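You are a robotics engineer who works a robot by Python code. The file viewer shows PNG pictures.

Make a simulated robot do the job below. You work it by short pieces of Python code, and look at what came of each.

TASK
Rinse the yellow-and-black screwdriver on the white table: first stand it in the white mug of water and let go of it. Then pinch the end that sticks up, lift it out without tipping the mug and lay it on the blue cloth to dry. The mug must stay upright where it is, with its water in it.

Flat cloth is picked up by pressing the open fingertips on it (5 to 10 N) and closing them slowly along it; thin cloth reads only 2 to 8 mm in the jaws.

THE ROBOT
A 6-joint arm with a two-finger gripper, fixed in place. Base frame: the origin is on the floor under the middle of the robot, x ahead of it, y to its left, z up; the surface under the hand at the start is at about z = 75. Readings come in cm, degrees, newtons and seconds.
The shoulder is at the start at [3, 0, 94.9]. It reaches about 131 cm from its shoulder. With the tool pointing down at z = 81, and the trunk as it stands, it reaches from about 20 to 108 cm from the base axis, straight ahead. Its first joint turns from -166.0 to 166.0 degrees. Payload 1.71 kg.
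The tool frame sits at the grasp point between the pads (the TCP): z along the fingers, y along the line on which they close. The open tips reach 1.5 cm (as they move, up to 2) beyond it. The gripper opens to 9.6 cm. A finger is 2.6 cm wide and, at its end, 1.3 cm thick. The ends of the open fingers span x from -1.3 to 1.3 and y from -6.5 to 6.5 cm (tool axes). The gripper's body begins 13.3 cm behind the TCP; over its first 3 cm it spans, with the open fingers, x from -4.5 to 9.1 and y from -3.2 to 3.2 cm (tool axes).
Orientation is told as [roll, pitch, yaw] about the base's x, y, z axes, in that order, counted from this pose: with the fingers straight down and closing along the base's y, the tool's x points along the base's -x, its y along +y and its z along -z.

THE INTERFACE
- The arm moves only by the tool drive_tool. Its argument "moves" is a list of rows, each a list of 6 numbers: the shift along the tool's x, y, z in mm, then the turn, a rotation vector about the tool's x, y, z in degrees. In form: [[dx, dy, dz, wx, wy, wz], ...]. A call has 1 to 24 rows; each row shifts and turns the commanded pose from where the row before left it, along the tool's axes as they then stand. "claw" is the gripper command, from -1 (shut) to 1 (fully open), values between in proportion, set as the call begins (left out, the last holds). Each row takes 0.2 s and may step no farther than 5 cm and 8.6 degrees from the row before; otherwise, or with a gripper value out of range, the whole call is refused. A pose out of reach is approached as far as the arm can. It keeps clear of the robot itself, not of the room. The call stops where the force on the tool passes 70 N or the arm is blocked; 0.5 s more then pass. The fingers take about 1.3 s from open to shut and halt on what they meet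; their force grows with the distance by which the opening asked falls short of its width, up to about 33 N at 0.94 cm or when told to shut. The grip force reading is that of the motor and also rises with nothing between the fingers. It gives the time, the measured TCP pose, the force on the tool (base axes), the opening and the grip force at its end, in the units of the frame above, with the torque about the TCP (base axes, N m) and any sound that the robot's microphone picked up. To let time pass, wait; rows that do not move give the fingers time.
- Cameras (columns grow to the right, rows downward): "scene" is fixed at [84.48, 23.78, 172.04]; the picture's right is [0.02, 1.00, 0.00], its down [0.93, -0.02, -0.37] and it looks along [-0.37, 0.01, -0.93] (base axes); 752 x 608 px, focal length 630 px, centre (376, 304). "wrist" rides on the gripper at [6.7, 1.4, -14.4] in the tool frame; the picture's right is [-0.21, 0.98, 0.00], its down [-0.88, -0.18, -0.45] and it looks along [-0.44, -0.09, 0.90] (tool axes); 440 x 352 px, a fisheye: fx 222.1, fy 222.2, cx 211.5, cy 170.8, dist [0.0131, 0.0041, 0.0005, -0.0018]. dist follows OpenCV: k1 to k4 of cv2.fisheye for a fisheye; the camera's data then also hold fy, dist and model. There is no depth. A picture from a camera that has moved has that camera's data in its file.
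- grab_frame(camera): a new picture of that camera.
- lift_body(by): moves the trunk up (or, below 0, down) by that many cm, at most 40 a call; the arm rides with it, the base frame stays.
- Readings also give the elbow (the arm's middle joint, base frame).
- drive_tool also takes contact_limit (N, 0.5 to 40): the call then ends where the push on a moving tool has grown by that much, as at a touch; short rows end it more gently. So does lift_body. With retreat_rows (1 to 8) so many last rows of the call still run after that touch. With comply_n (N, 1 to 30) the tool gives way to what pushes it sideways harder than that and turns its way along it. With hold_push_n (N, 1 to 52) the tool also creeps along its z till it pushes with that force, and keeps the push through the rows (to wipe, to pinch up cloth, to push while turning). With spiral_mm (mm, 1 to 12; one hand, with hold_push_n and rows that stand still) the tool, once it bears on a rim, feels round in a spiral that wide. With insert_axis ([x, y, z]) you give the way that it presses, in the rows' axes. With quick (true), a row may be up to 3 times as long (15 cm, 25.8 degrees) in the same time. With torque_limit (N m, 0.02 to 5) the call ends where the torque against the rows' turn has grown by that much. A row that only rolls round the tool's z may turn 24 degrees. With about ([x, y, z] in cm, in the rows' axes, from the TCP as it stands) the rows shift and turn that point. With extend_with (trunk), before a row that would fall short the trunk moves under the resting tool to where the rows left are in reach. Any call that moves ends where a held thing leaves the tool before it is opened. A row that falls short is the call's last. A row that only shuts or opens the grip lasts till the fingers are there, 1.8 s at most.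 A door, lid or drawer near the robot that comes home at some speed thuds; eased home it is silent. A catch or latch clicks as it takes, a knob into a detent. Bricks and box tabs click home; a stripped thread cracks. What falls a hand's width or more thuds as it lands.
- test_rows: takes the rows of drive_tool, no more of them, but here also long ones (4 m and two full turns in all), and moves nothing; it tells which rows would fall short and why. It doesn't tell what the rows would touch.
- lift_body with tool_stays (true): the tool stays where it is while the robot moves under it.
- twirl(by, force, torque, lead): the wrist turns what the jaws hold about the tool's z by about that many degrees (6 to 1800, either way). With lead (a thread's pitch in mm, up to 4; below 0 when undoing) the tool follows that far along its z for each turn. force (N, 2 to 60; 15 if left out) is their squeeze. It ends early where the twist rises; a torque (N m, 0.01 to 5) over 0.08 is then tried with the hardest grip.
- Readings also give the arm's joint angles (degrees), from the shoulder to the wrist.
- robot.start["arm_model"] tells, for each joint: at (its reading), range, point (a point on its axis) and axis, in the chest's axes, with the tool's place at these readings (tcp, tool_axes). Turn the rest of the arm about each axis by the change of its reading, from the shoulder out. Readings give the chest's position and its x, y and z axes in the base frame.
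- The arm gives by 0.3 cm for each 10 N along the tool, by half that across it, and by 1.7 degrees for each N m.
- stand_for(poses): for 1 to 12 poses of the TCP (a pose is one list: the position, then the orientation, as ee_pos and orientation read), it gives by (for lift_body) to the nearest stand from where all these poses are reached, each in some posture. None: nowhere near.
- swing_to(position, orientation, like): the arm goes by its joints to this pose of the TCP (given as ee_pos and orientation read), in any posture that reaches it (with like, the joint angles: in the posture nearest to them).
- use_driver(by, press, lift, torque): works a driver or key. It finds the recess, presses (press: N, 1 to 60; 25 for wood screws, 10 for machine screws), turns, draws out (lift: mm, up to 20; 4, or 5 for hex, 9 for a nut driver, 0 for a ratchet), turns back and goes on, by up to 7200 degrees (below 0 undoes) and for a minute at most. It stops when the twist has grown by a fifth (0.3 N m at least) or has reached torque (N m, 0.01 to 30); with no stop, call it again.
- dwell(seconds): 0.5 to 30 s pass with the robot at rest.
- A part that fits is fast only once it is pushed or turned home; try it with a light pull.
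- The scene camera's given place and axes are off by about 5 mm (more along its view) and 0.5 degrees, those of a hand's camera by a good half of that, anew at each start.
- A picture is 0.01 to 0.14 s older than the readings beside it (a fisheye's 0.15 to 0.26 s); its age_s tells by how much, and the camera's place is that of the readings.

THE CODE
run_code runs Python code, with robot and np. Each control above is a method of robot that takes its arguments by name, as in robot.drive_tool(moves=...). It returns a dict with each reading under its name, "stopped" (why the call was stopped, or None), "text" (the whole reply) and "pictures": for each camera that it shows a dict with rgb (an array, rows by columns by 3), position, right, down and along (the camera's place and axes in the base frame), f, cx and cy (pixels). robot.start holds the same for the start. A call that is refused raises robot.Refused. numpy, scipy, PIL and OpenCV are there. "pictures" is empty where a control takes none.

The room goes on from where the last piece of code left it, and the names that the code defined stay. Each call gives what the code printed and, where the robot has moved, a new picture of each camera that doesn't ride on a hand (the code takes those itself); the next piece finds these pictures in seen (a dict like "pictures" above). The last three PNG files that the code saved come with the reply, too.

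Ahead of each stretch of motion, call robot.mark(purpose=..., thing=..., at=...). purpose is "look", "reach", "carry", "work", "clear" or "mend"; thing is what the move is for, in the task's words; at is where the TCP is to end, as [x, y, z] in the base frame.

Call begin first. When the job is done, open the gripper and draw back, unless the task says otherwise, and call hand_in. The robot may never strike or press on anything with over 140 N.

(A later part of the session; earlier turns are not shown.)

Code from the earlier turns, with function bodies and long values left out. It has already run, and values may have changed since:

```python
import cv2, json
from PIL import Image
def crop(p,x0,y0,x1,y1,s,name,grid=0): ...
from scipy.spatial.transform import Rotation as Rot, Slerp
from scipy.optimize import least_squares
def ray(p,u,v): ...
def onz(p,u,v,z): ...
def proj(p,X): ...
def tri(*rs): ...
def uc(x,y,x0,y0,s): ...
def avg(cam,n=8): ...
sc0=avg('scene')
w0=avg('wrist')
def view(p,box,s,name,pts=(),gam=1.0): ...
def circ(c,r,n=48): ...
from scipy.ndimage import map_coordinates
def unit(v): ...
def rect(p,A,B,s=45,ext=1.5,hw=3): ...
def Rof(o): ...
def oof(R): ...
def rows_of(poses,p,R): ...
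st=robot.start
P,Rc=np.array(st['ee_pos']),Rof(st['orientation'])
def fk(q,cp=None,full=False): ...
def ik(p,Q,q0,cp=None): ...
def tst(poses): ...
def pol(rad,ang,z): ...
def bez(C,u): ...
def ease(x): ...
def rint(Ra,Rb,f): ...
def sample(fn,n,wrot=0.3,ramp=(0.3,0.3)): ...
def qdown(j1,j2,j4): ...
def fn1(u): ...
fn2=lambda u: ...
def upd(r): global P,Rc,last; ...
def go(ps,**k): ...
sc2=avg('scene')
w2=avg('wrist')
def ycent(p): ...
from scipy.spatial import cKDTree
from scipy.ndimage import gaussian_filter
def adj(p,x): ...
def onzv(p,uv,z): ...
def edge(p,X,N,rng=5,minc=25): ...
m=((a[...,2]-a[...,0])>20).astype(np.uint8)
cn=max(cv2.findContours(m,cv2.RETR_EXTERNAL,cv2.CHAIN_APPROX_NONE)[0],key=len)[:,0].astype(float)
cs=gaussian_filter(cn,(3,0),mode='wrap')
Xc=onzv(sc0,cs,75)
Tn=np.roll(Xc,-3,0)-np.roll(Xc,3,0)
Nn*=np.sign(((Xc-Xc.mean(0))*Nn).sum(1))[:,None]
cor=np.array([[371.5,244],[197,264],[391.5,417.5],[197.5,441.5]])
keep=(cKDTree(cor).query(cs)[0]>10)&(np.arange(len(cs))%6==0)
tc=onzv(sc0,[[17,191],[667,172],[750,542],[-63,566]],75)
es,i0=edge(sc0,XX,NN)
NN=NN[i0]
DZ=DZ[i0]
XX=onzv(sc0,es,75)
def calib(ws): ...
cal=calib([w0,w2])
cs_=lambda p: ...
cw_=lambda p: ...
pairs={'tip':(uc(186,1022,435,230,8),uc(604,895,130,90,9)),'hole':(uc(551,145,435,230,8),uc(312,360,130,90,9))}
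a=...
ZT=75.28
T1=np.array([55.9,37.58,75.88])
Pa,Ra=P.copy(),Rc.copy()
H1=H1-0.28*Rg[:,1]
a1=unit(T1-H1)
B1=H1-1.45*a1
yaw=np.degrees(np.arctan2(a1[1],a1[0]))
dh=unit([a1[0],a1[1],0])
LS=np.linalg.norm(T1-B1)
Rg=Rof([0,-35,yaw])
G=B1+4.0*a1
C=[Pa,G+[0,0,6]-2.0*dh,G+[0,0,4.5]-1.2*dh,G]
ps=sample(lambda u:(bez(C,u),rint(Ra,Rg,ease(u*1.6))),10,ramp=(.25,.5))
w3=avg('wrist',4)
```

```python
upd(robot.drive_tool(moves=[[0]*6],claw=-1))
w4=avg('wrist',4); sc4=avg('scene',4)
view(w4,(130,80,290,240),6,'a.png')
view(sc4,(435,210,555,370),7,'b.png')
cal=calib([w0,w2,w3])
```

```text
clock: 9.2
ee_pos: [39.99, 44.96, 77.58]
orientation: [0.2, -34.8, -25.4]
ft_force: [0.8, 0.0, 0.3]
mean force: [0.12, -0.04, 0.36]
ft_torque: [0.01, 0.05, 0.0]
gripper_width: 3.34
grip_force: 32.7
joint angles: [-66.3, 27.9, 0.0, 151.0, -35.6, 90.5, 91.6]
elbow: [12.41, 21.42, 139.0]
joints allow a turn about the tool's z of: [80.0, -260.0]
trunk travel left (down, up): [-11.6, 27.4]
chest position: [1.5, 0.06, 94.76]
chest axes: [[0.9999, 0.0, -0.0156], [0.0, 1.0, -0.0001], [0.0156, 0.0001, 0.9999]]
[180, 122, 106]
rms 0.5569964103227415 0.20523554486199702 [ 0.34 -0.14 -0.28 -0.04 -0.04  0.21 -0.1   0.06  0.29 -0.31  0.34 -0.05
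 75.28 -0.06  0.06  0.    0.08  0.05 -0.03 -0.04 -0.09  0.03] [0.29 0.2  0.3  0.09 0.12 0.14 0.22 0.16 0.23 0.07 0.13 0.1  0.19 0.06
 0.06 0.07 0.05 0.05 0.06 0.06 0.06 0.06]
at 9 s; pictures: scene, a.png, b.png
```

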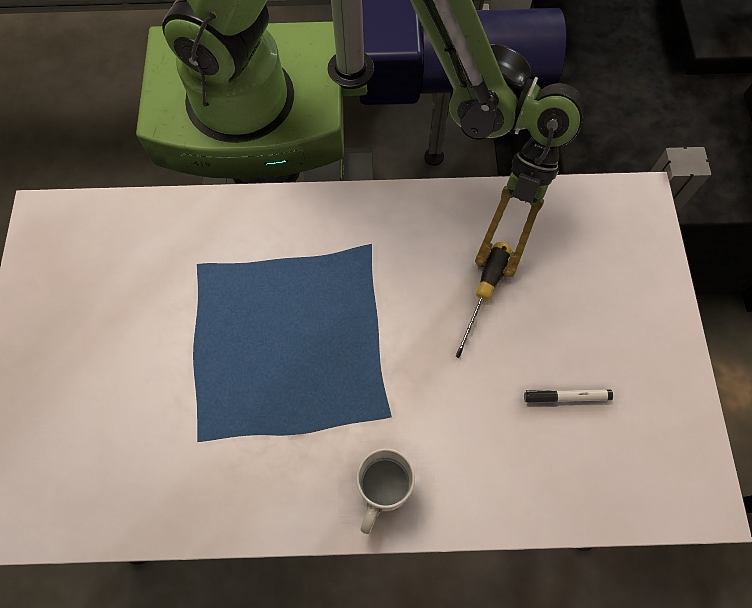

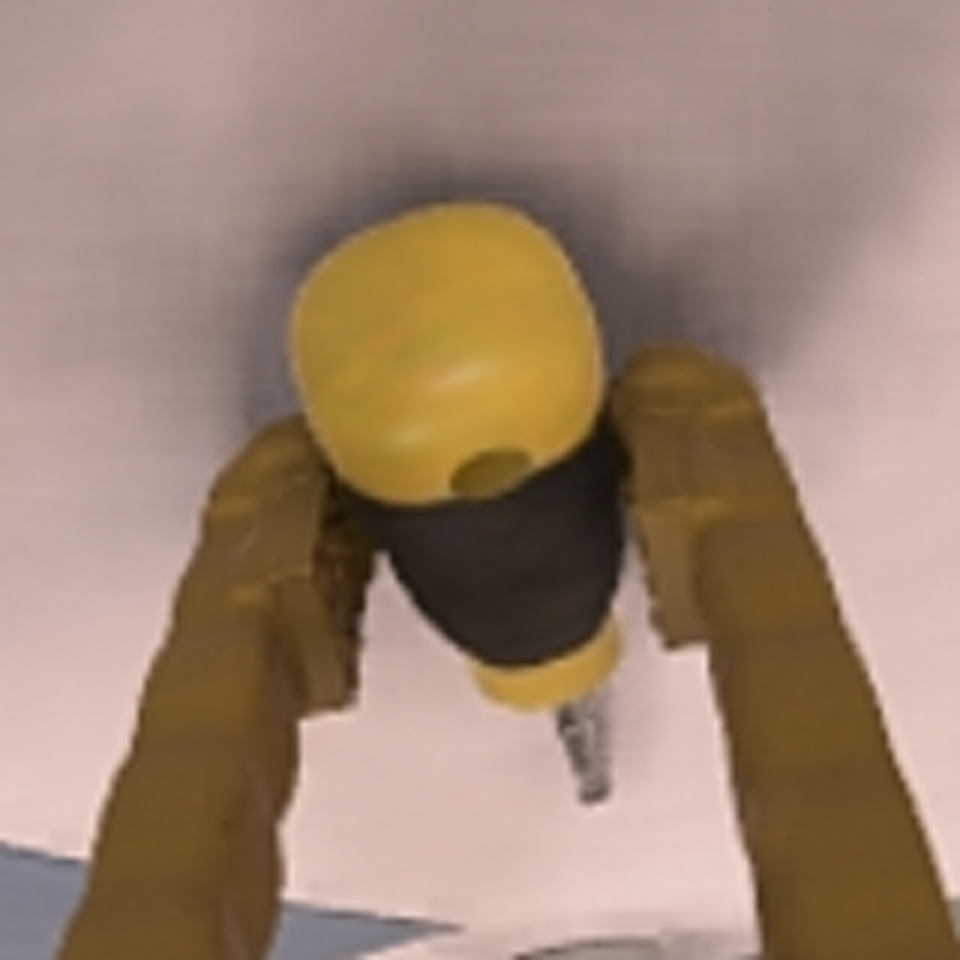

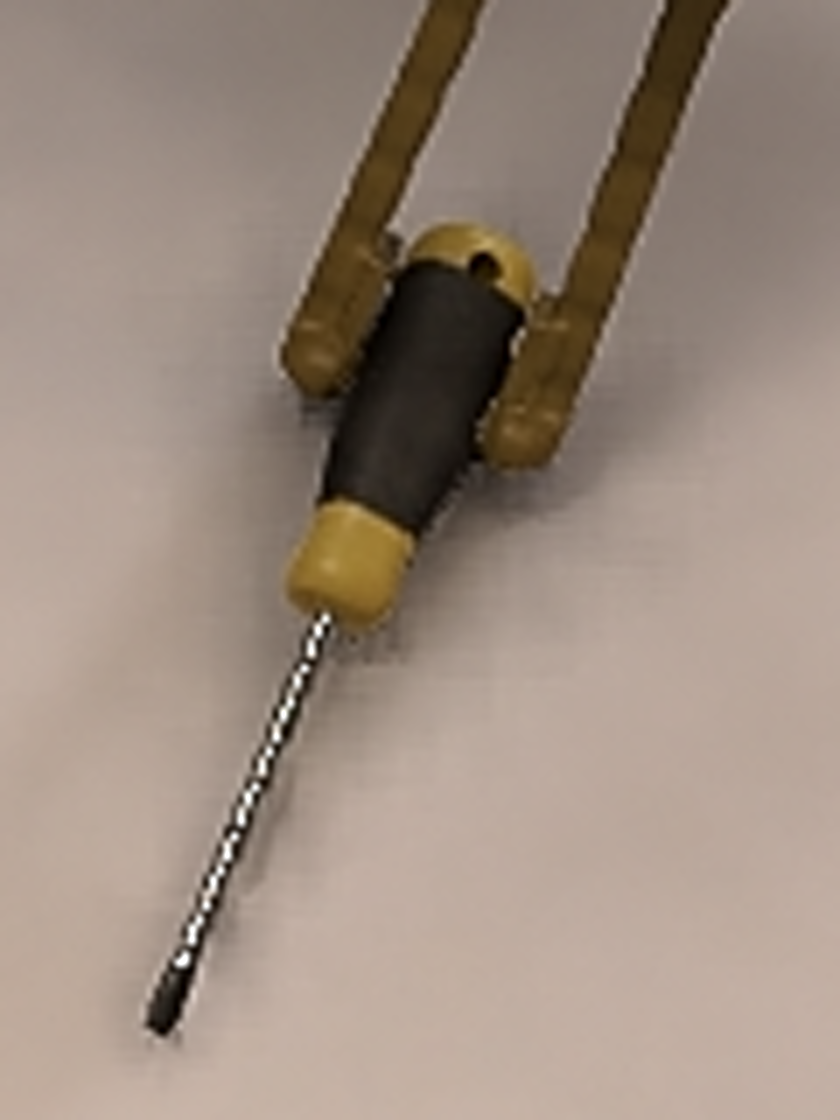

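```python
T2,e=tri(ray(cs_(sc4),*uc(157,1033,435,210,7)),ray(cw_(w4),*uc(596,800,130,80,6))); print(T2,e)
H2,e=tri(ray(cs_(sc4),*uc(485,266,435,210,7)),ray(cw_(w4),*uc(491,473,130,80,6))); print(H2,e)
M,e=tri(ray(cs_(sc4),*uc(365,346,340,435,8)),ray(cw_(w0),*uc(400,646,150,220,16)),ray(cw_(w2),*uc(418,722,175,205,14))); print(M,e)
Ha=H2-np.array([0,0,1.5])-0.28*Rc[:,1]
tip_t=Rc.T@(T2-P); ax_t=Rc.T@unit(T2-Ha); print(tip_t,ax_t,np.degrees(np.arctan2(-ax_t[0],ax_t[2])))
al=np.degrees(np.arctan2(-ax_t[0],ax_t[2]))
def pose_tip(rad,z,lean):
    Q=Rof([0,al-lean,yaw]); return np.array([*(M+rad*dh)[:2],z])-Q@tip_t,Q
Pin,Rin=pose_tip(-1.0,M[2]+1.8,24)
Pa,Ra=P.copy(),Rc.copy()
for sh in (np.array([-1,-1.5,1.5]),np.zeros(3)):
    C=[Pa,Pa+[2,-0.3,11]+sh,Pin+[-3,14,3]+sh,Pin]
    ps2=sample(lambda u:(bez(C,u),rint(Ra,Rin,ease((u-0.05)/0.95))),20,ramp=(.3,.35))
    print(robot.test_rows(moves=rows_of(ps2+[pose_tip(2.6,75.9,27)],P,Rc))['text'])
for (p,Q),r in zip(ps2,rows_of(ps2,P,Rc)): print(p,oof(Q),'tip',p+Q@tip_t,round(np.linalg.norm(r[:3]),1),round(np.linalg.norm(r[3:]),1))
view(cs_(sc4),(340,435,440,545),8,'a.png',[(circ(M,3.5),(255,0,0)),(circ([*M[:2],75.9],3.4),(0,255,0))])
view(cw_(w4),(200,220,265,290),14,'b.png',[(circ(M,3.9),(255,0,0)),(circ([*M[:2],ZT],3.6),(0,255,0))])
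```

```text
[55.9  37.53 75.69] [0.07, 0.07]
[38.04 46.34 78.43] [0.03, 0.03]
[75.12 25.38 84.69] [0.13, 0.15, 0.16]
[-13.34   0.07  11.58] [-0.78 -0.    0.62] 51.641262683422035
would fall short: row 6, 7, 8, 9, 10, 11, 12, 13, 14, 15, 16, 17, 18, 19, 20, 21 (row 6: the arm would meet the robot's body; short by 1.3 cm and 2.0 degrees; another posture of the arm reaches the last pose; with extend_with the robot looks for a place from which the rows are in reach)
would fall short: row 8, 9, 10, 11, 12, 13, 14, 15, 16, 17, 18, 19, 20, 21 (row 8: the arm would meet the robot's body; short by 2.7 cm and 5.0 degrees; another posture of the arm reaches the last pose; with extend_with the robot looks for a place from which the rows are in reach)
[40.08 44.95 78.  ] [  0.2 -34.8 -25.4] tip [55.99 37.52 76.11] 4.3 0.0
[40.42 44.9  79.21] [  0.2 -34.8 -25.4] tip [56.33 37.47 77.31] 12.6 0.0
[41.19 44.8  81.04] [  0.2  -34.3  -25.39] tip [57.08 37.38 78.99] 19.9 0.5
[42.43 44.63 83.25] [  0.18 -32.47 -25.38] tip [58.26 37.24 80.64] 25.4 1.8
[44.06 44.36 85.6 ] [  0.16 -29.32 -25.35] tip [59.74 37.05 82.04] 28.8 3.1
[45.94 44.01 87.92] [  0.13 -25.21 -25.31] tip [61.35 36.83 83.13] 30.1 4.1
[47.93 43.57 90.09] [  0.1  -20.58 -25.27] tip [62.94 36.59 83.94] 29.7 4.6
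[49.97 43.05 92.12] [  0.08 -15.62 -25.23] tip [64.45 36.33 84.56] 29.2 5.0
[52.05 42.43 94.02] [  0.06 -10.43 -25.2 ] tip [65.85 36.04 85.06] 28.9 5.2
[54.16 41.71 95.81] [  0.04  -5.09 -25.17] tip [67.15 35.69 85.47] 28.6 5.3
[56.3  40.84 97.49] [  0.03   0.34 -25.13] tip [68.35 35.28 85.83] 28.5 5.4
[58.45 39.82 99.04] [  0.02   5.81 -25.1 ] tip [69.44 34.75 86.17] 28.4 5.5
[ 60.59  38.58 100.45] [  0.01  11.22 -25.07] tip [70.44 34.06 86.5 ] 28.5 5.4
[ 62.7   37.08 101.67] [  0.    16.41 -25.04] tip [71.36 33.11 86.79] 28.6 5.2
[ 64.63  35.31 102.59] [  0.    20.97 -25.02] tip [72.19 31.86 87.01] 27.7 4.6
[ 66.21  33.35 103.13] [ -0.    24.43 -25.  ] tip [72.91 30.31 87.07] 25.7 3.5
[ 67.33  31.43 103.27] [ -0.    26.52 -24.98] tip [73.49 28.64 86.96] 22.3 2.1
[ 67.96  29.83 103.17] [ -0.    27.41 -24.98] tip [73.9  27.15 86.75] 17.2 0.9
[ 68.26  28.8  103.  ] [ -0.    27.63 -24.98] tip [74.13 26.15 86.56] 10.8 0.2
[ 68.34  28.45 102.93] [  0.    27.64 -24.98] tip [74.21 25.8  86.49] 3.7 0.0
at 9 s; pictures: scene, a.png, b.png
```

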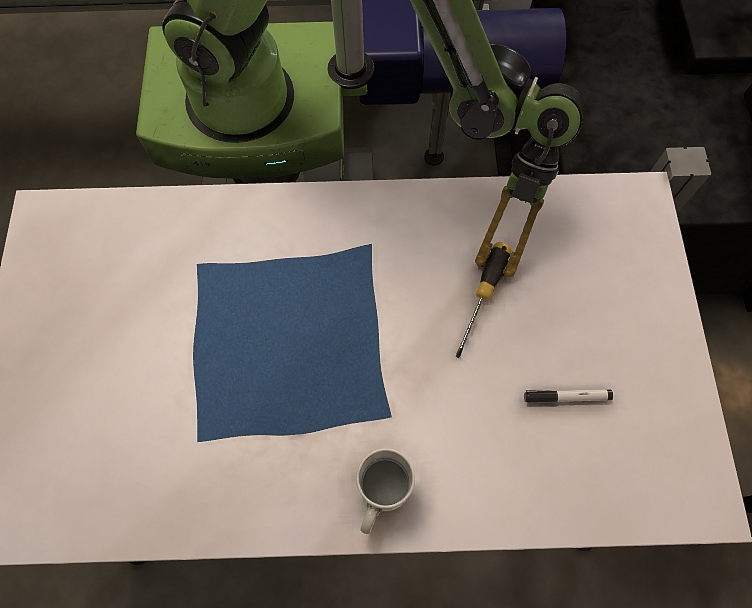

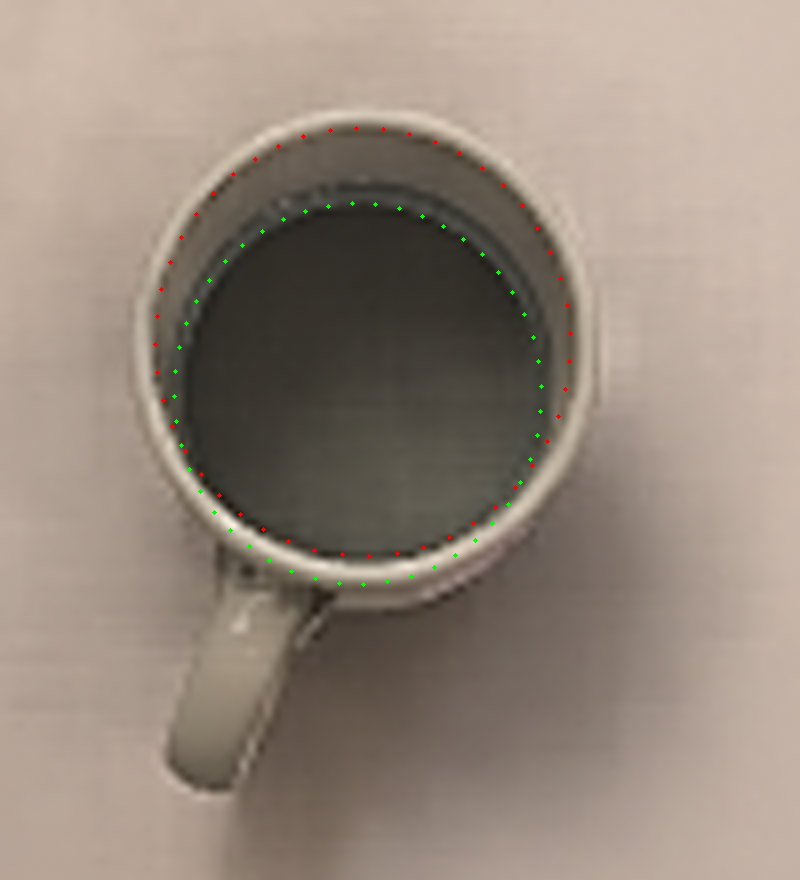

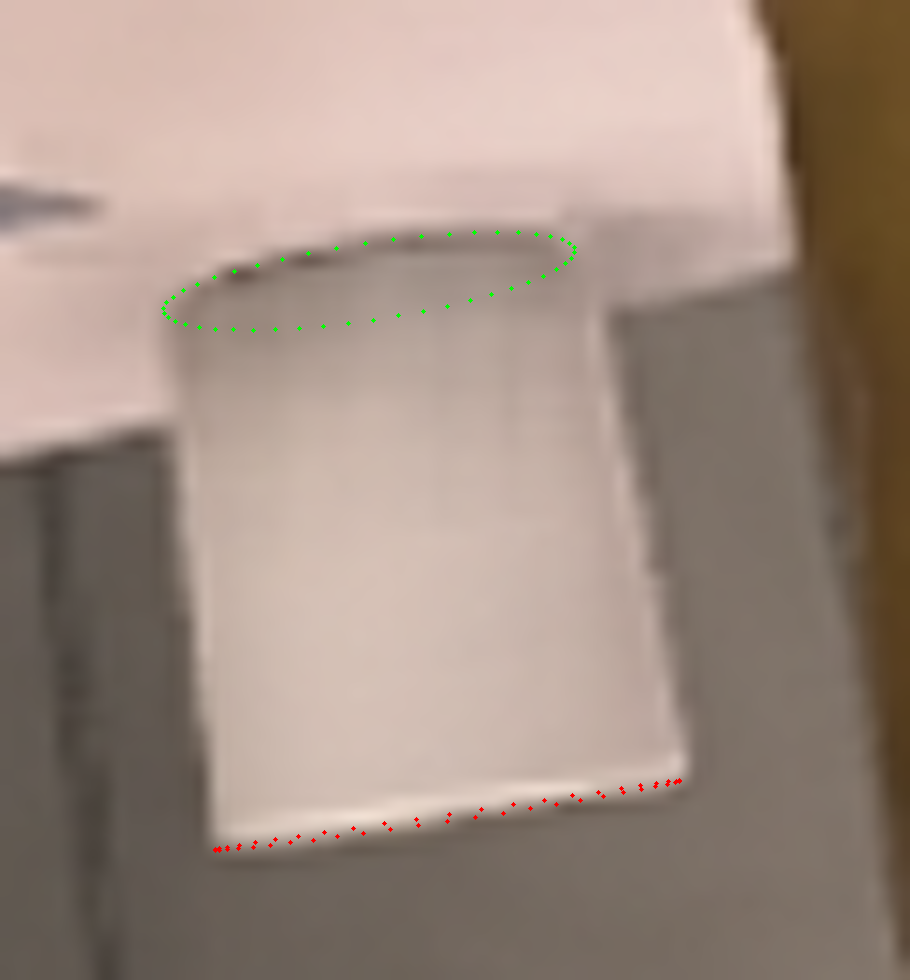

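```python
M=M+np.array([0.02,0.04,0]); Pin,Rin=pose_tip(-1.0,M[2]+1.8,24)
def carry(c1,c2,sh=np.zeros(3),n=20):
    C=[Pa,Pa+c1+sh,Pin+c2+sh,Pin]
    return sample(lambda u:(bez(C,u),rint(Ra,Rin,ease((u-0.05)/0.95))),n,ramp=(.3,.35))
for c1 in ([3,0,8],[5,0,8],[7,0,8]):
    for c2 in ([-3,14,0],[-1,14,0],[-3,12,-2],[0,14,2]):
        c1=np.array(c1,float);c2=np.array(c2,float)
        o=[robot.test_rows(moves=rows_of(carry(c1,c2,sh)+[pose_tip(2.6,75.9,27)],P,Rc))['text'][:26] for sh in (np.array([-1,-1,1.]),np.zeros(3))]
        tp=np.array([p+Q@tip_t for p,Q in carry(c1,c2)]); near=np.linalg.norm(tp[:,:2]-M[:2],axis=1)<8
        print(c1,c2,o,tp[near,2].min(),tp[3:,2].min())
```

```text
[3. 0. 8.] [-3. 14.  0.] ['every row is in reach', 'every row is in reach'] 85.6603975050904 79.7596382254623
[3. 0. 8.] [-1. 14.  0.] ['every row is in reach', 'every row is in reach'] 85.61134251082912 79.73516371247615
[3. 0. 8.] [-3. 12. -2.] ['every row is in reach', 'every row is in reach'] 84.267167809694 79.60420783415253
[3. 0. 8.] [ 0. 14.  2.] ['every row is in reach', 'every row is in reach'] 86.32546607490785 79.84851987704093
[5. 0. 8.] [-3. 14.  0.] ['every row is in reach', 'every row is in reach'] 85.64790365169692 79.59968261115219
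[5. 0. 8.] [-1. 14.  0.] ['every row is in reach', 'every row is in reach'] 85.59877287843861 79.57554784912345
[5. 0. 8.] [-3. 12. -2.] ['every row is in reach', 'every row is in reach'] 84.23939840964188 79.45271455912707
[5. 0. 8.] [ 0. 14.  2.] ['every row is in reach', 'every row is in reach'] 86.31548394950555 79.6816957597487
[7. 0. 8.] [-3. 14.  0.] ['every row is in reach', 'every row is in reach'] 85.63318112288913 79.42228310394664
[7. 0. 8.] [-1. 14.  0.] ['every row is in reach', 'every row is in reach'] 85.58410558884302 79.39971915885036
[7. 0. 8.] [-3. 12. -2.] ['every row is in reach', 'every row is in reach'] 84.20823641478874 79.28411965253788
[7. 0. 8.] [ 0. 14.  2.] ['every row is in reach', 'every row is in reach'] 86.30386849853237 79.49880989224197
at 9 s; pictures: scene
```

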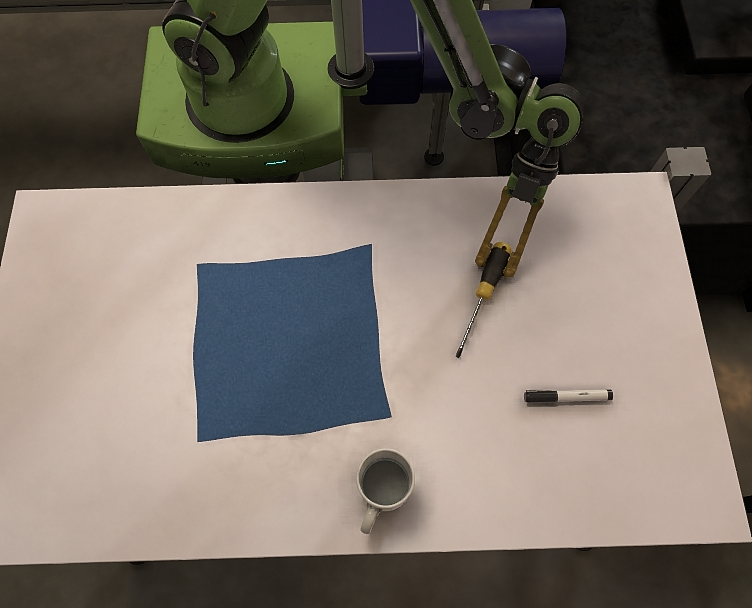

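```python
Pin,Rin=pose_tip(-1.2,M[2]+2.5,24)
ps2=carry(np.array([3.5,0,8]),np.array([-1,13,1.5]))
t=robot.test_rows(moves=rows_of(carry(np.array([3.5,0,8]),np.array([-1,13,1.5]),np.array([-.6,-.6,.6])),P,Rc))['text']; print(t); assert t.startswith('every')
t=robot.test_rows(moves=rows_of(ps2,P,Rc))['text']; assert t.startswith('every')
robot.mark(purpose='carry',thing='yellow-and-black screwdriver',at=pose_tip(2.6,75.9,27)[0].tolist())
go(ps2)
w5=avg('wrist',4); sc5=avg('scene',4)
print('aim',Pin,oof(Rin),'tip',P+Rc@tip_t)
pts=[(circ(M,3.55),(255,0,0)),(P+Rc@tip_t,(0,255,0))]
view(cw_(w5),(130,80,290,240),6,'a.png',pts)
view(cs_(sc5),(320,400,460,560),6,'b.png',pts)
```

```text
every row is in reach
clock: 13.6
ee_pos: [68.09, 28.59, 103.86]
orientation: [-0.2, 27.2, -25.2]
ft_force: [0.9, 0.2, -0.6]
ft_torque: [0.03, 0.05, 0.0]
gripper_width: 3.34
grip_force: 33.0
joint angles: [-17.9, 27.1, 0.0, 104.9, 18.9, 108.8, 46.1]
elbow: [24.46, 7.04, 139.25]
joints allow a turn about the tool's z of: [120.0, -210.0]
trunk travel left (down, up): [-11.6, 27.4]
chest position: [1.52, 0.05, 94.77]
chest axes: [[0.9999, 0.0, -0.0158], [0.0, 1.0, 0.0], [0.0158, 0.0, 0.9999]]
aim [ 68.17  28.58 103.63] [ -0.    27.64 -24.98] tip [74.05 25.82 87.47]
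at 14 s; pictures: scene, a.png, b.png
```

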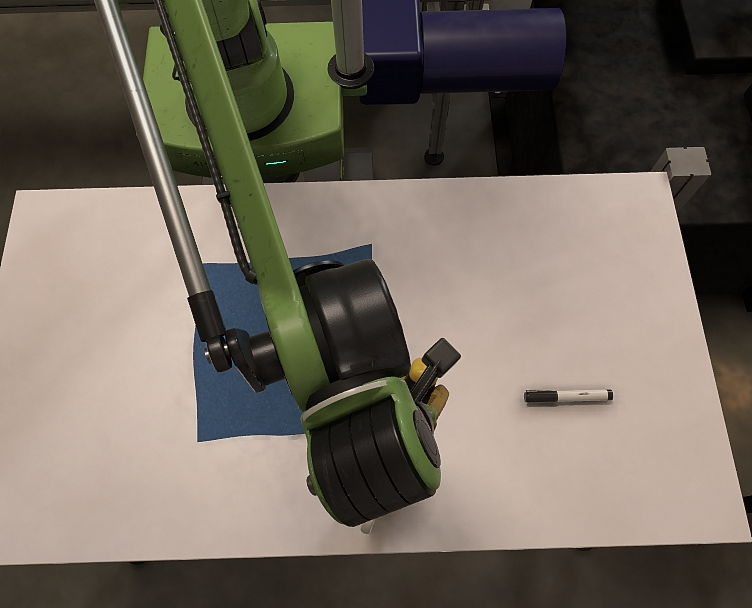

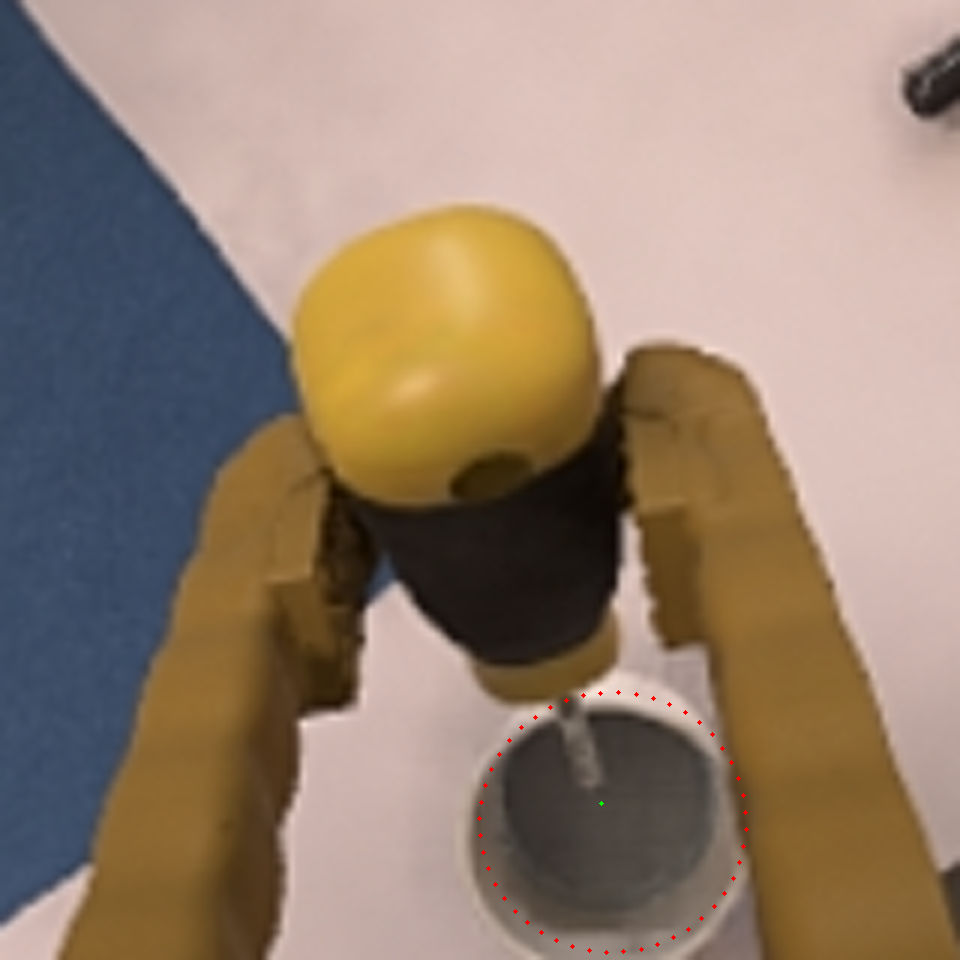

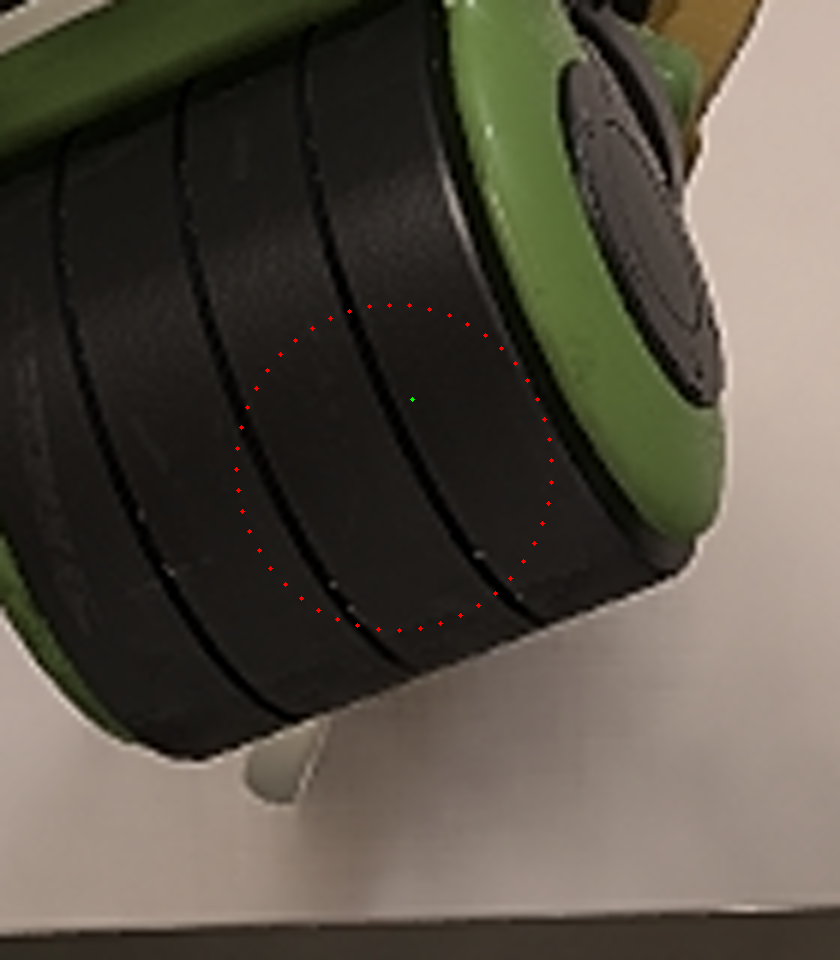

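```python
w5=avg('wrist',10)
view(cw_(w5),(200,185,264,249),15,'a.png')
M2=M+0.14*dh
pts=[(circ(M2,3.55),(255,0,0)),(circ([*M2[:2],75.9],3.4),(0,255,255)),(circ([*M2[:2],80],3.45),(255,255,0)),(P+Rc@tip_t,(0,255,0))]
view(cw_(w5),(200,185,264,249),15,'b.png',pts)
view(cw_(w4),(200,185,264,249),15,'c.png')
```

```text
at 14 s; pictures: a.png, b.png, c.png
```

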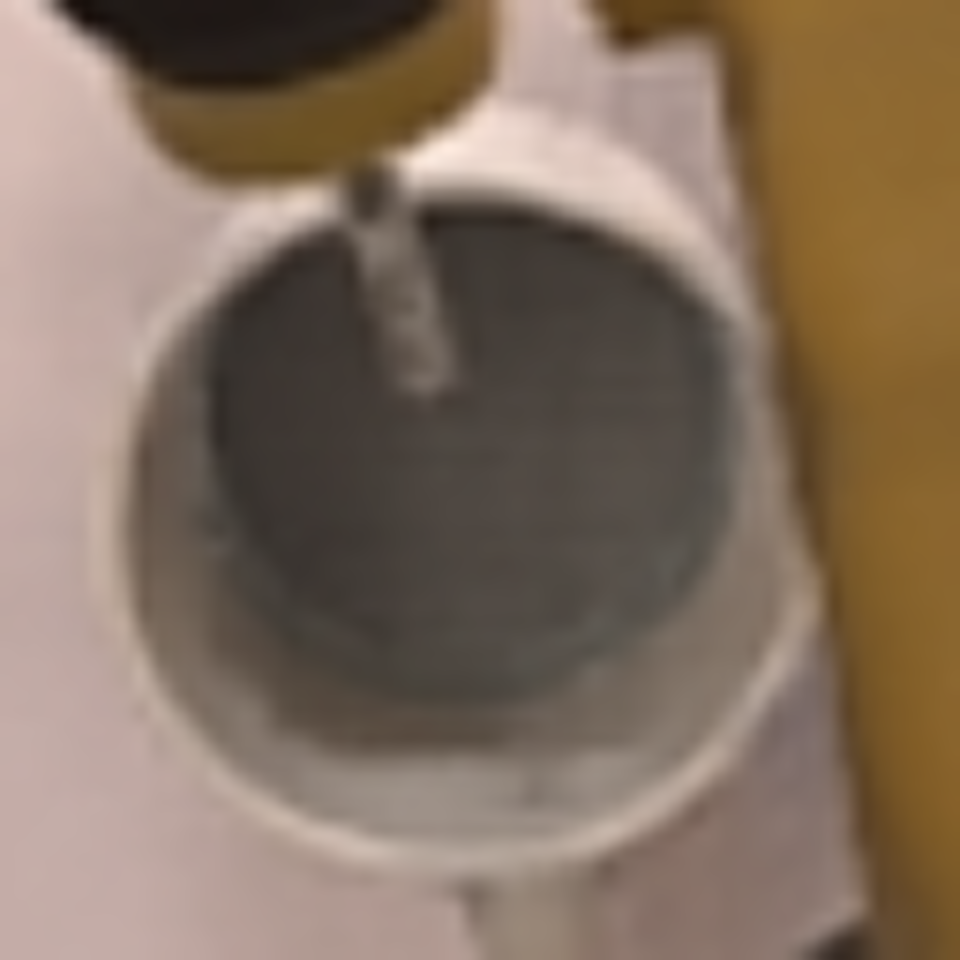

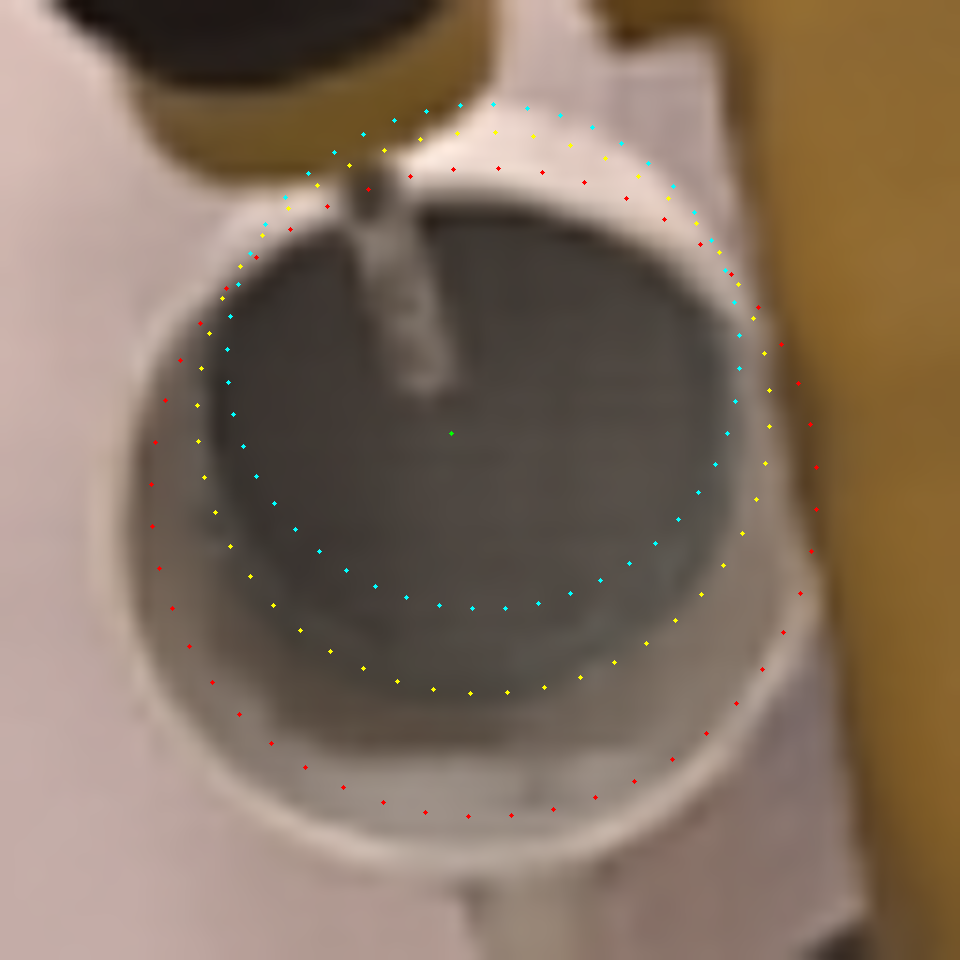

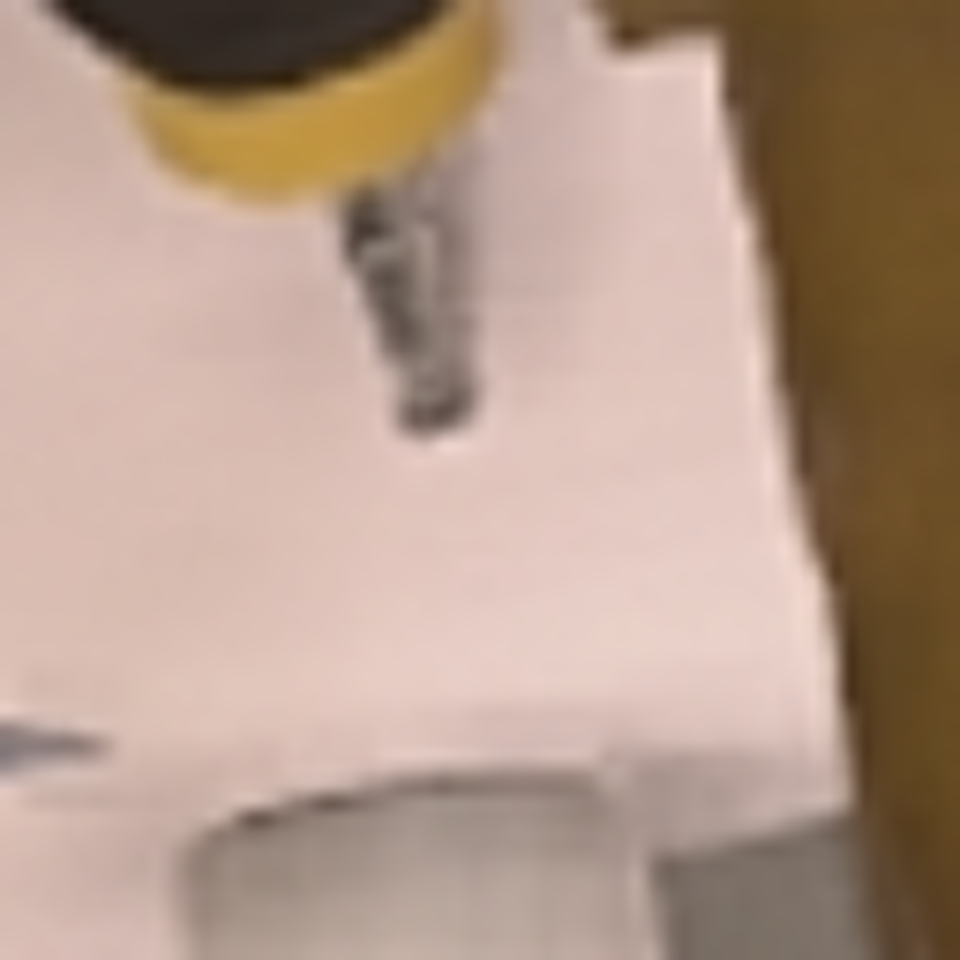

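```python
print(w5['position'],P+Rc@(Rof([.1,.1,0]).T@(w0['position']-np.array(st['ee_pos']))))
def fitrim(p,uv,z):
    X=onzv(p,uv,z)[:,:2]; r=least_squares(lambda x:np.linalg.norm(X-x[:2],axis=1)-x[2],[*M[:2],3.5]); return r.x,r.fun
uv=[uc(x,y,200,185,15) for x,y in [(470,196),(600,225),(690,285),(290,240),(205,315),(148,410),(129,520),(155,650),(235,765),(350,826),(470,840),(600,812),(715,733),(790,600)]]
x,e=fitrim(cw_(w5),uv,M[2]); print(x,e,M)
M2=np.array([x[0],x[1],M[2]])
o,d=ray(cw_(w5),*uc(431,390,200,185,15)); gc=np.array([0,0,0.8]); L=np.linalg.norm(tip_t-gc)
s=least_squares(lambda s:np.linalg.norm(Rc.T@(o+s[0]*d-P)-gc)-L,[33]).x[0]
tip_n=Rc.T@(o+s*d-P); dR=Rot.align_vectors([tip_n-gc],[tip_t-gc])[0]; ax_n=dR.apply(ax_t); print(tip_t,tip_n,ax_n,np.degrees(np.arctan2(-ax_n[0],ax_n[2])))
tip_t0,ax_t0=tip_t,ax_t
tip_t,ax_t=tip_n,ax_n; al=np.degrees(np.arctan2(-ax_t[0],ax_t[2])); M0=M; M=M2
prof=np.array([(0,.35),(1.5,.33),(2,.28),(10.7,.28),(10.8,.75),(11.1,1.1),(11.6,1.27),(12.5,1.2),(13.2,1.17),(15,1.5),(17,1.6),(20,1.58),(21.4,.6)])
def clear(p,Q):
    tip=p+Q@tip_t; a=-Q@ax_t; X=circ(M,3.55,180)-tip; s=X@a; r=np.linalg.norm(X-s[:,None]*a,axis=1)
    ss=np.linspace(0,21.4,600); pr=np.c_[ss,np.interp(ss,*prof.T)]
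    dd=cKDTree(pr).query(np.c_[s,r])[0]*np.sign(r-np.interp(s,*prof.T)); return round(dd.min(),2)
for rad,z,lean in [(2.3,76.8,25),(2.4,76.4,26),(2.4,75.8,25),(2.4,75.8,26),(2.6,75.8,27),(3.0,75.8,29),(3.0,75.8,30),(3.0,75.8,31)]:
    print(rad,z,lean,clear(*pose_tip(rad,z,lean)))
```

```text
[ 69.14  29.77 119.86] [ 69.22  29.79 119.88]
[75.38 24.99  3.56] [-0.   -0.01 -0.02  0.02 -0.01 -0.   -0.01  0.    0.05 -0.   -0.05 -0.03
  0.02  0.05] [75.14 25.42 84.69]
[-13.34   0.07  11.58] [-13.05  -0.06  11.93] [-0.77 -0.01  0.64] 50.11469445996293
2.3 76.8 25 1.69
2.4 76.4 26 1.19
2.4 75.8 25 0.76
2.4 75.8 26 0.61
2.6 75.8 27 0.52
3.0 75.8 29 0.35
3.0 75.8 30 0.19
3.0 75.8 31 0.05
at 14 s; pictures: none, as the robot has not moved
```

```python
def now():
    global P,Rc
    r=robot.grab_frame(camera='wrist')
    if 'ee_pos' in r: P=np.array(r['ee_pos'],float); Rc=Rof(r['orientation'])
    else:
        p=r['pictures']['wrist']; A0=np.c_[w0['right'],w0['down'],w0['along']]; Rs=Rof(st['orientation'])
        Rc=Rot.from_matrix(np.c_[p['right'],p['down'],p['along']]@A0.T@Rs).as_matrix(); P=p['position']-Rc@(Rs.T@(w0['position']-np.array(st['ee_pos'])))
    print('now',P,oof(Rc),'ee_pos' in r)
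now()
s=least_squares(lambda s:np.linalg.norm(Rc.T@(o+s[0]*d-P)-gc)-L,[33]).x[0]
tip_t=Rc.T@(o+s*d-P); ax_t=Rot.align_vectors([tip_t-gc],[tip_t0-gc])[0].apply(ax_t0); al=np.degrees(np.arctan2(-ax_t[0],ax_t[2])); print(tip_t,al)
Pa,Ra=P.copy(),Rc.copy(); Pb,Rb=pose_tip(2.1,76.9,25.5)
ps=sample(lambda u:(Pa+(Pb-Pa)*u,rint(Ra,Rb,u)),11,ramp=(.3,.45))
print([clear(*x) for x in ps])
t=robot.test_rows(moves=rows_of(ps,P,Rc))['text']; assert t.startswith('every'),t
robot.mark(purpose='carry',thing='yellow-and-black screwdriver',at=pose_tip(2.6,75.85,27)[0].tolist())
go(ps)
avg('wrist',3); w6=avg('wrist',8); now()
print('aim',Pb,oof(Rb),'tip',P+Rc@tip_t)
pts=[(circ(M,3.55),(255,0,0)),(circ([*M[:2],75.9],3.4),(0,255,255)),(P+Rc@tip_t,(0,255,0))]
view(cw_(w6),(180,160,270,250),11,'a.png',pts)
view(cw_(w6),(180,160,270,250),11,'b.png',gam=.7)
```

```text
now [ 68.03  28.59 103.84] [ -0.08  27.16 -25.14] False
[-13.08  -0.07  11.89] 50.2602513791292
[np.float64(2.56), np.float64(2.15), np.float64(2.05), np.float64(2.04), np.float64(1.96), np.float64(1.87), np.float64(1.76), np.float64(1.65), np.float64(1.55), np.float64(1.49), np.float64(1.46)]
clock: 16.2
ee_pos: [71.14, 27.19, 93.13]
orientation: [0.0, 24.9, -25.1]
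ft_force: [-0.3, 0.0, -1.0]
ft_torque: [0.0, 0.02, 0.01]
gripper_width: 3.34
grip_force: 33.2
joint angles: [-16.6, 33.2, 0.0, 114.8, 16.9, 107.5, 44.2]
elbow: [29.08, 8.1, 136.57]
joints allow a turn about the tool's z of: [120.0, -210.0]
trunk travel left (down, up): [-11.6, 27.4]
chest position: [1.52, 0.06, 94.77]
chest axes: [[0.9999, 0.0, -0.0158], [0.0, 1.0, -0.0001], [0.0158, 0.0001, 0.9999]]
now [71.12 27.08 93.08] [ -0.04  24.89 -25.14] False
aim [71.06 27.07 93.18] [  0.    24.76 -24.98] tip [77.3  24.11 76.79]
at 16 s; pictures: scene, a.png, b.png
```

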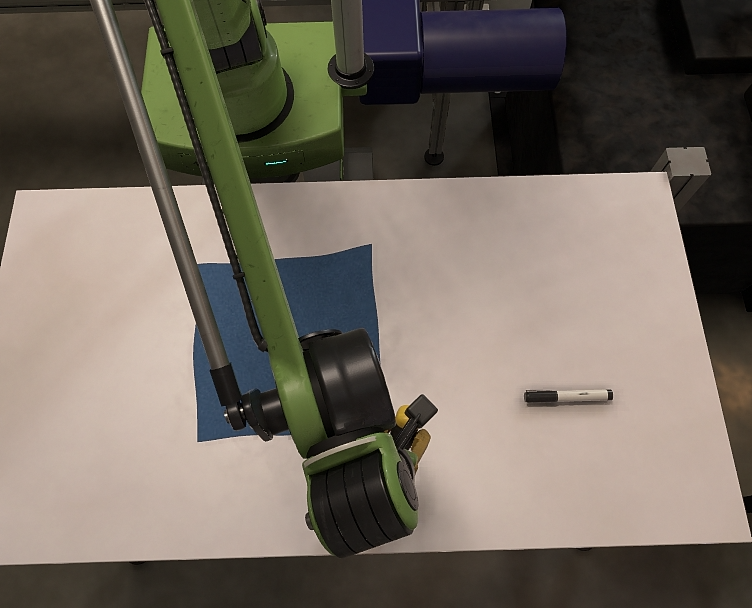

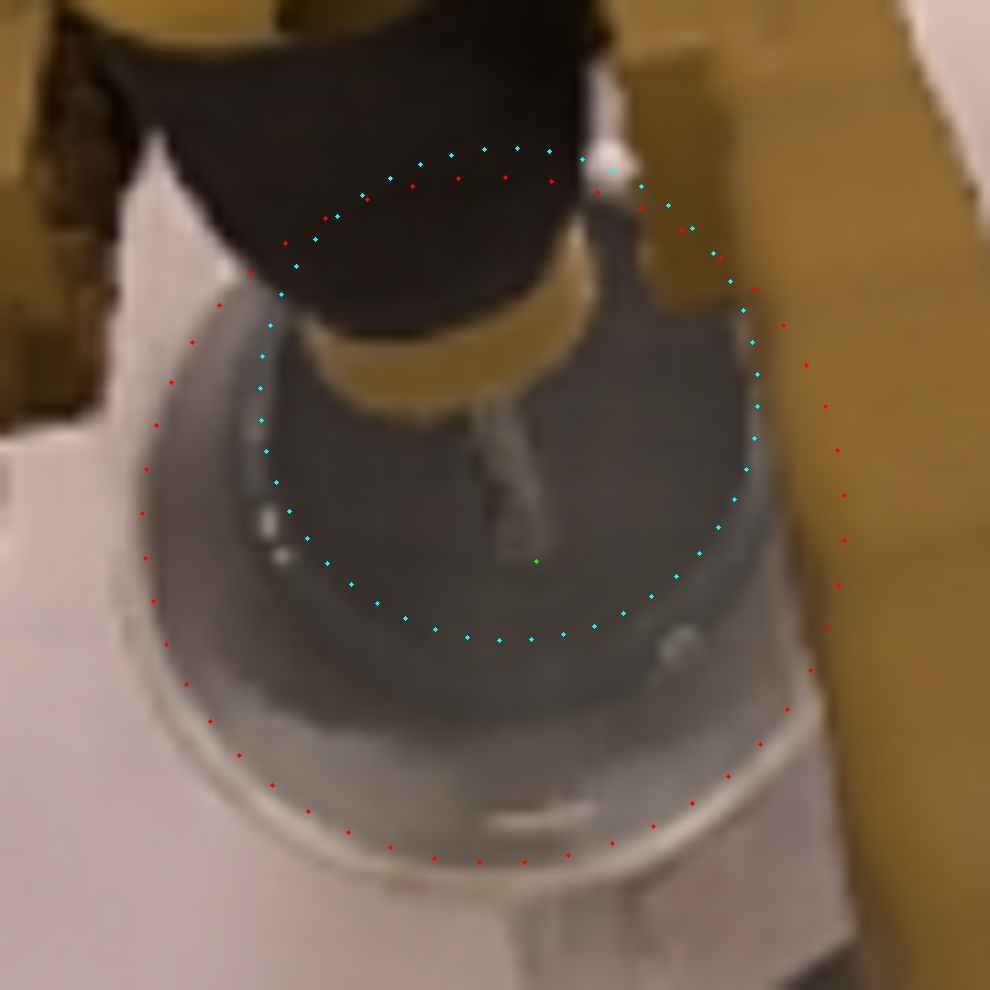

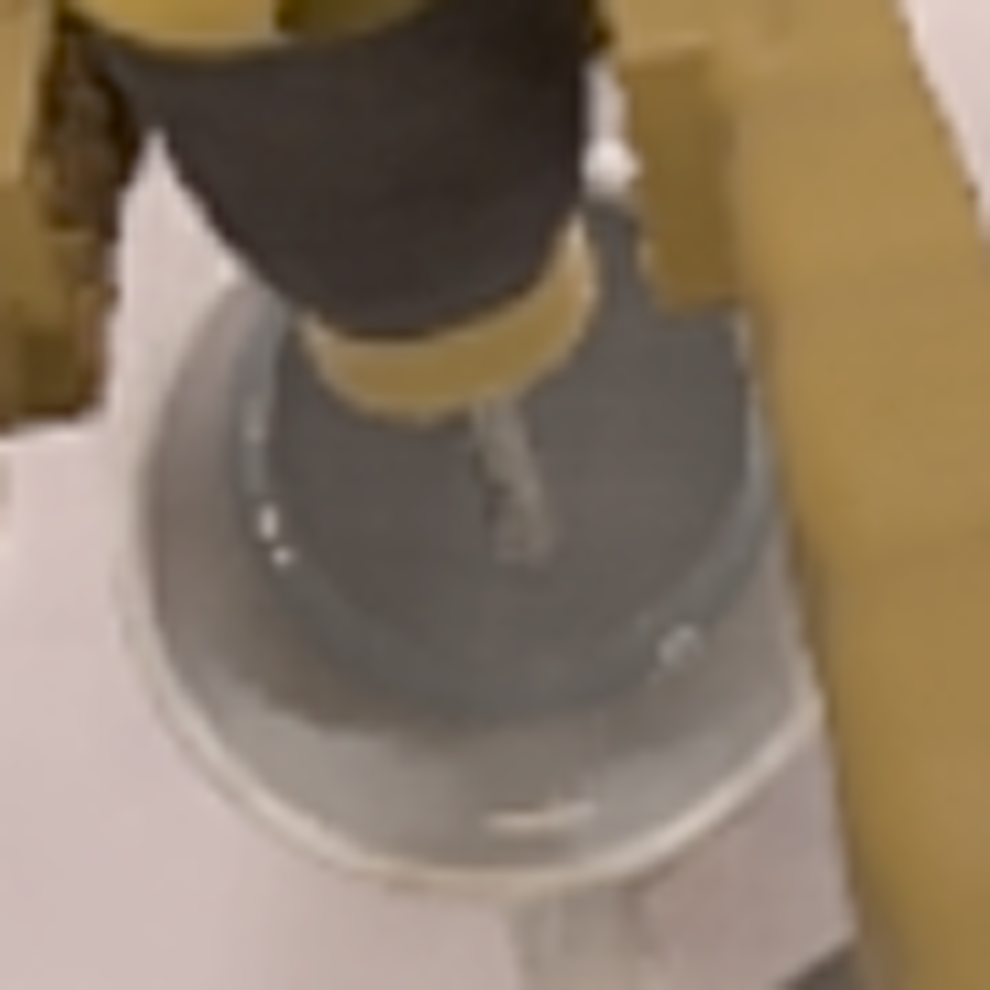

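```python
Pa,Ra=P.copy(),Rc.copy(); Pb,Rb=pose_tip(2.75,75.75,28.3)
ps=sample(lambda u:(Pa+(Pb-Pa)*u,rint(Ra,Rb,u)),8,ramp=(.1,.7))
print([clear(*x) for x in ps])
robot.mark(purpose='carry',thing='yellow-and-black screwdriver',at=Pb.tolist())
go(ps,contact_limit=2.5)
avg('wrist',3); w7=avg('wrist',8); now()
print('aim',Pb,oof(Rb),'tip',P+Rc@tip_t,clear(P,Rc))
pts=[(circ(M,3.55),(255,0,0)),(circ([*M[:2],75.9],3.4),(0,255,255)),(P+Rc@tip_t,(0,255,0))]
view(cw_(w7),(180,160,270,250),11,'a.png',pts,gam=.7)
```

```text
[np.float64(1.39), np.float64(1.18), np.float64(0.97), np.float64(0.76), np.float64(0.58), np.float64(0.44), np.float64(0.35), np.float64(0.32)]
clock: 18.0
ee_pos: [70.82, 27.19, 91.98]
orientation: [-0.1, 22.8, -24.8]
ft_force: [-0.4, 0.1, 1.9]
ft_torque: [0.0, -0.07, 0.02]
gripper_width: 3.34
grip_force: 32.5
joint angles: [-17.1, 32.8, 0.0, 116.2, 15.4, 105.9, 44.0]
elbow: [28.91, 8.06, 136.7]
joints allow a turn about the tool's z of: [120.0, -210.0]
trunk travel left (down, up): [-11.6, 27.4]
chest position: [1.52, 0.05, 94.77]
chest axes: [[0.9999, 0.0, -0.0158], [0.0, 1.0, 0.0], [0.0158, 0.0, 0.9999]]
stopped in row 7: the force on the tool changed by as much as was asked; the commanded pose now lies on the row's line, as far along as the tool got
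now [70.85 27.15 91.92] [  0.09  22.79 -24.87] False
aim [70.94 27.13 91.67] [ -0.    21.96 -24.98] tip [77.59 23.98 75.89] 0.51
at 18 s; pictures: scene, a.png
```

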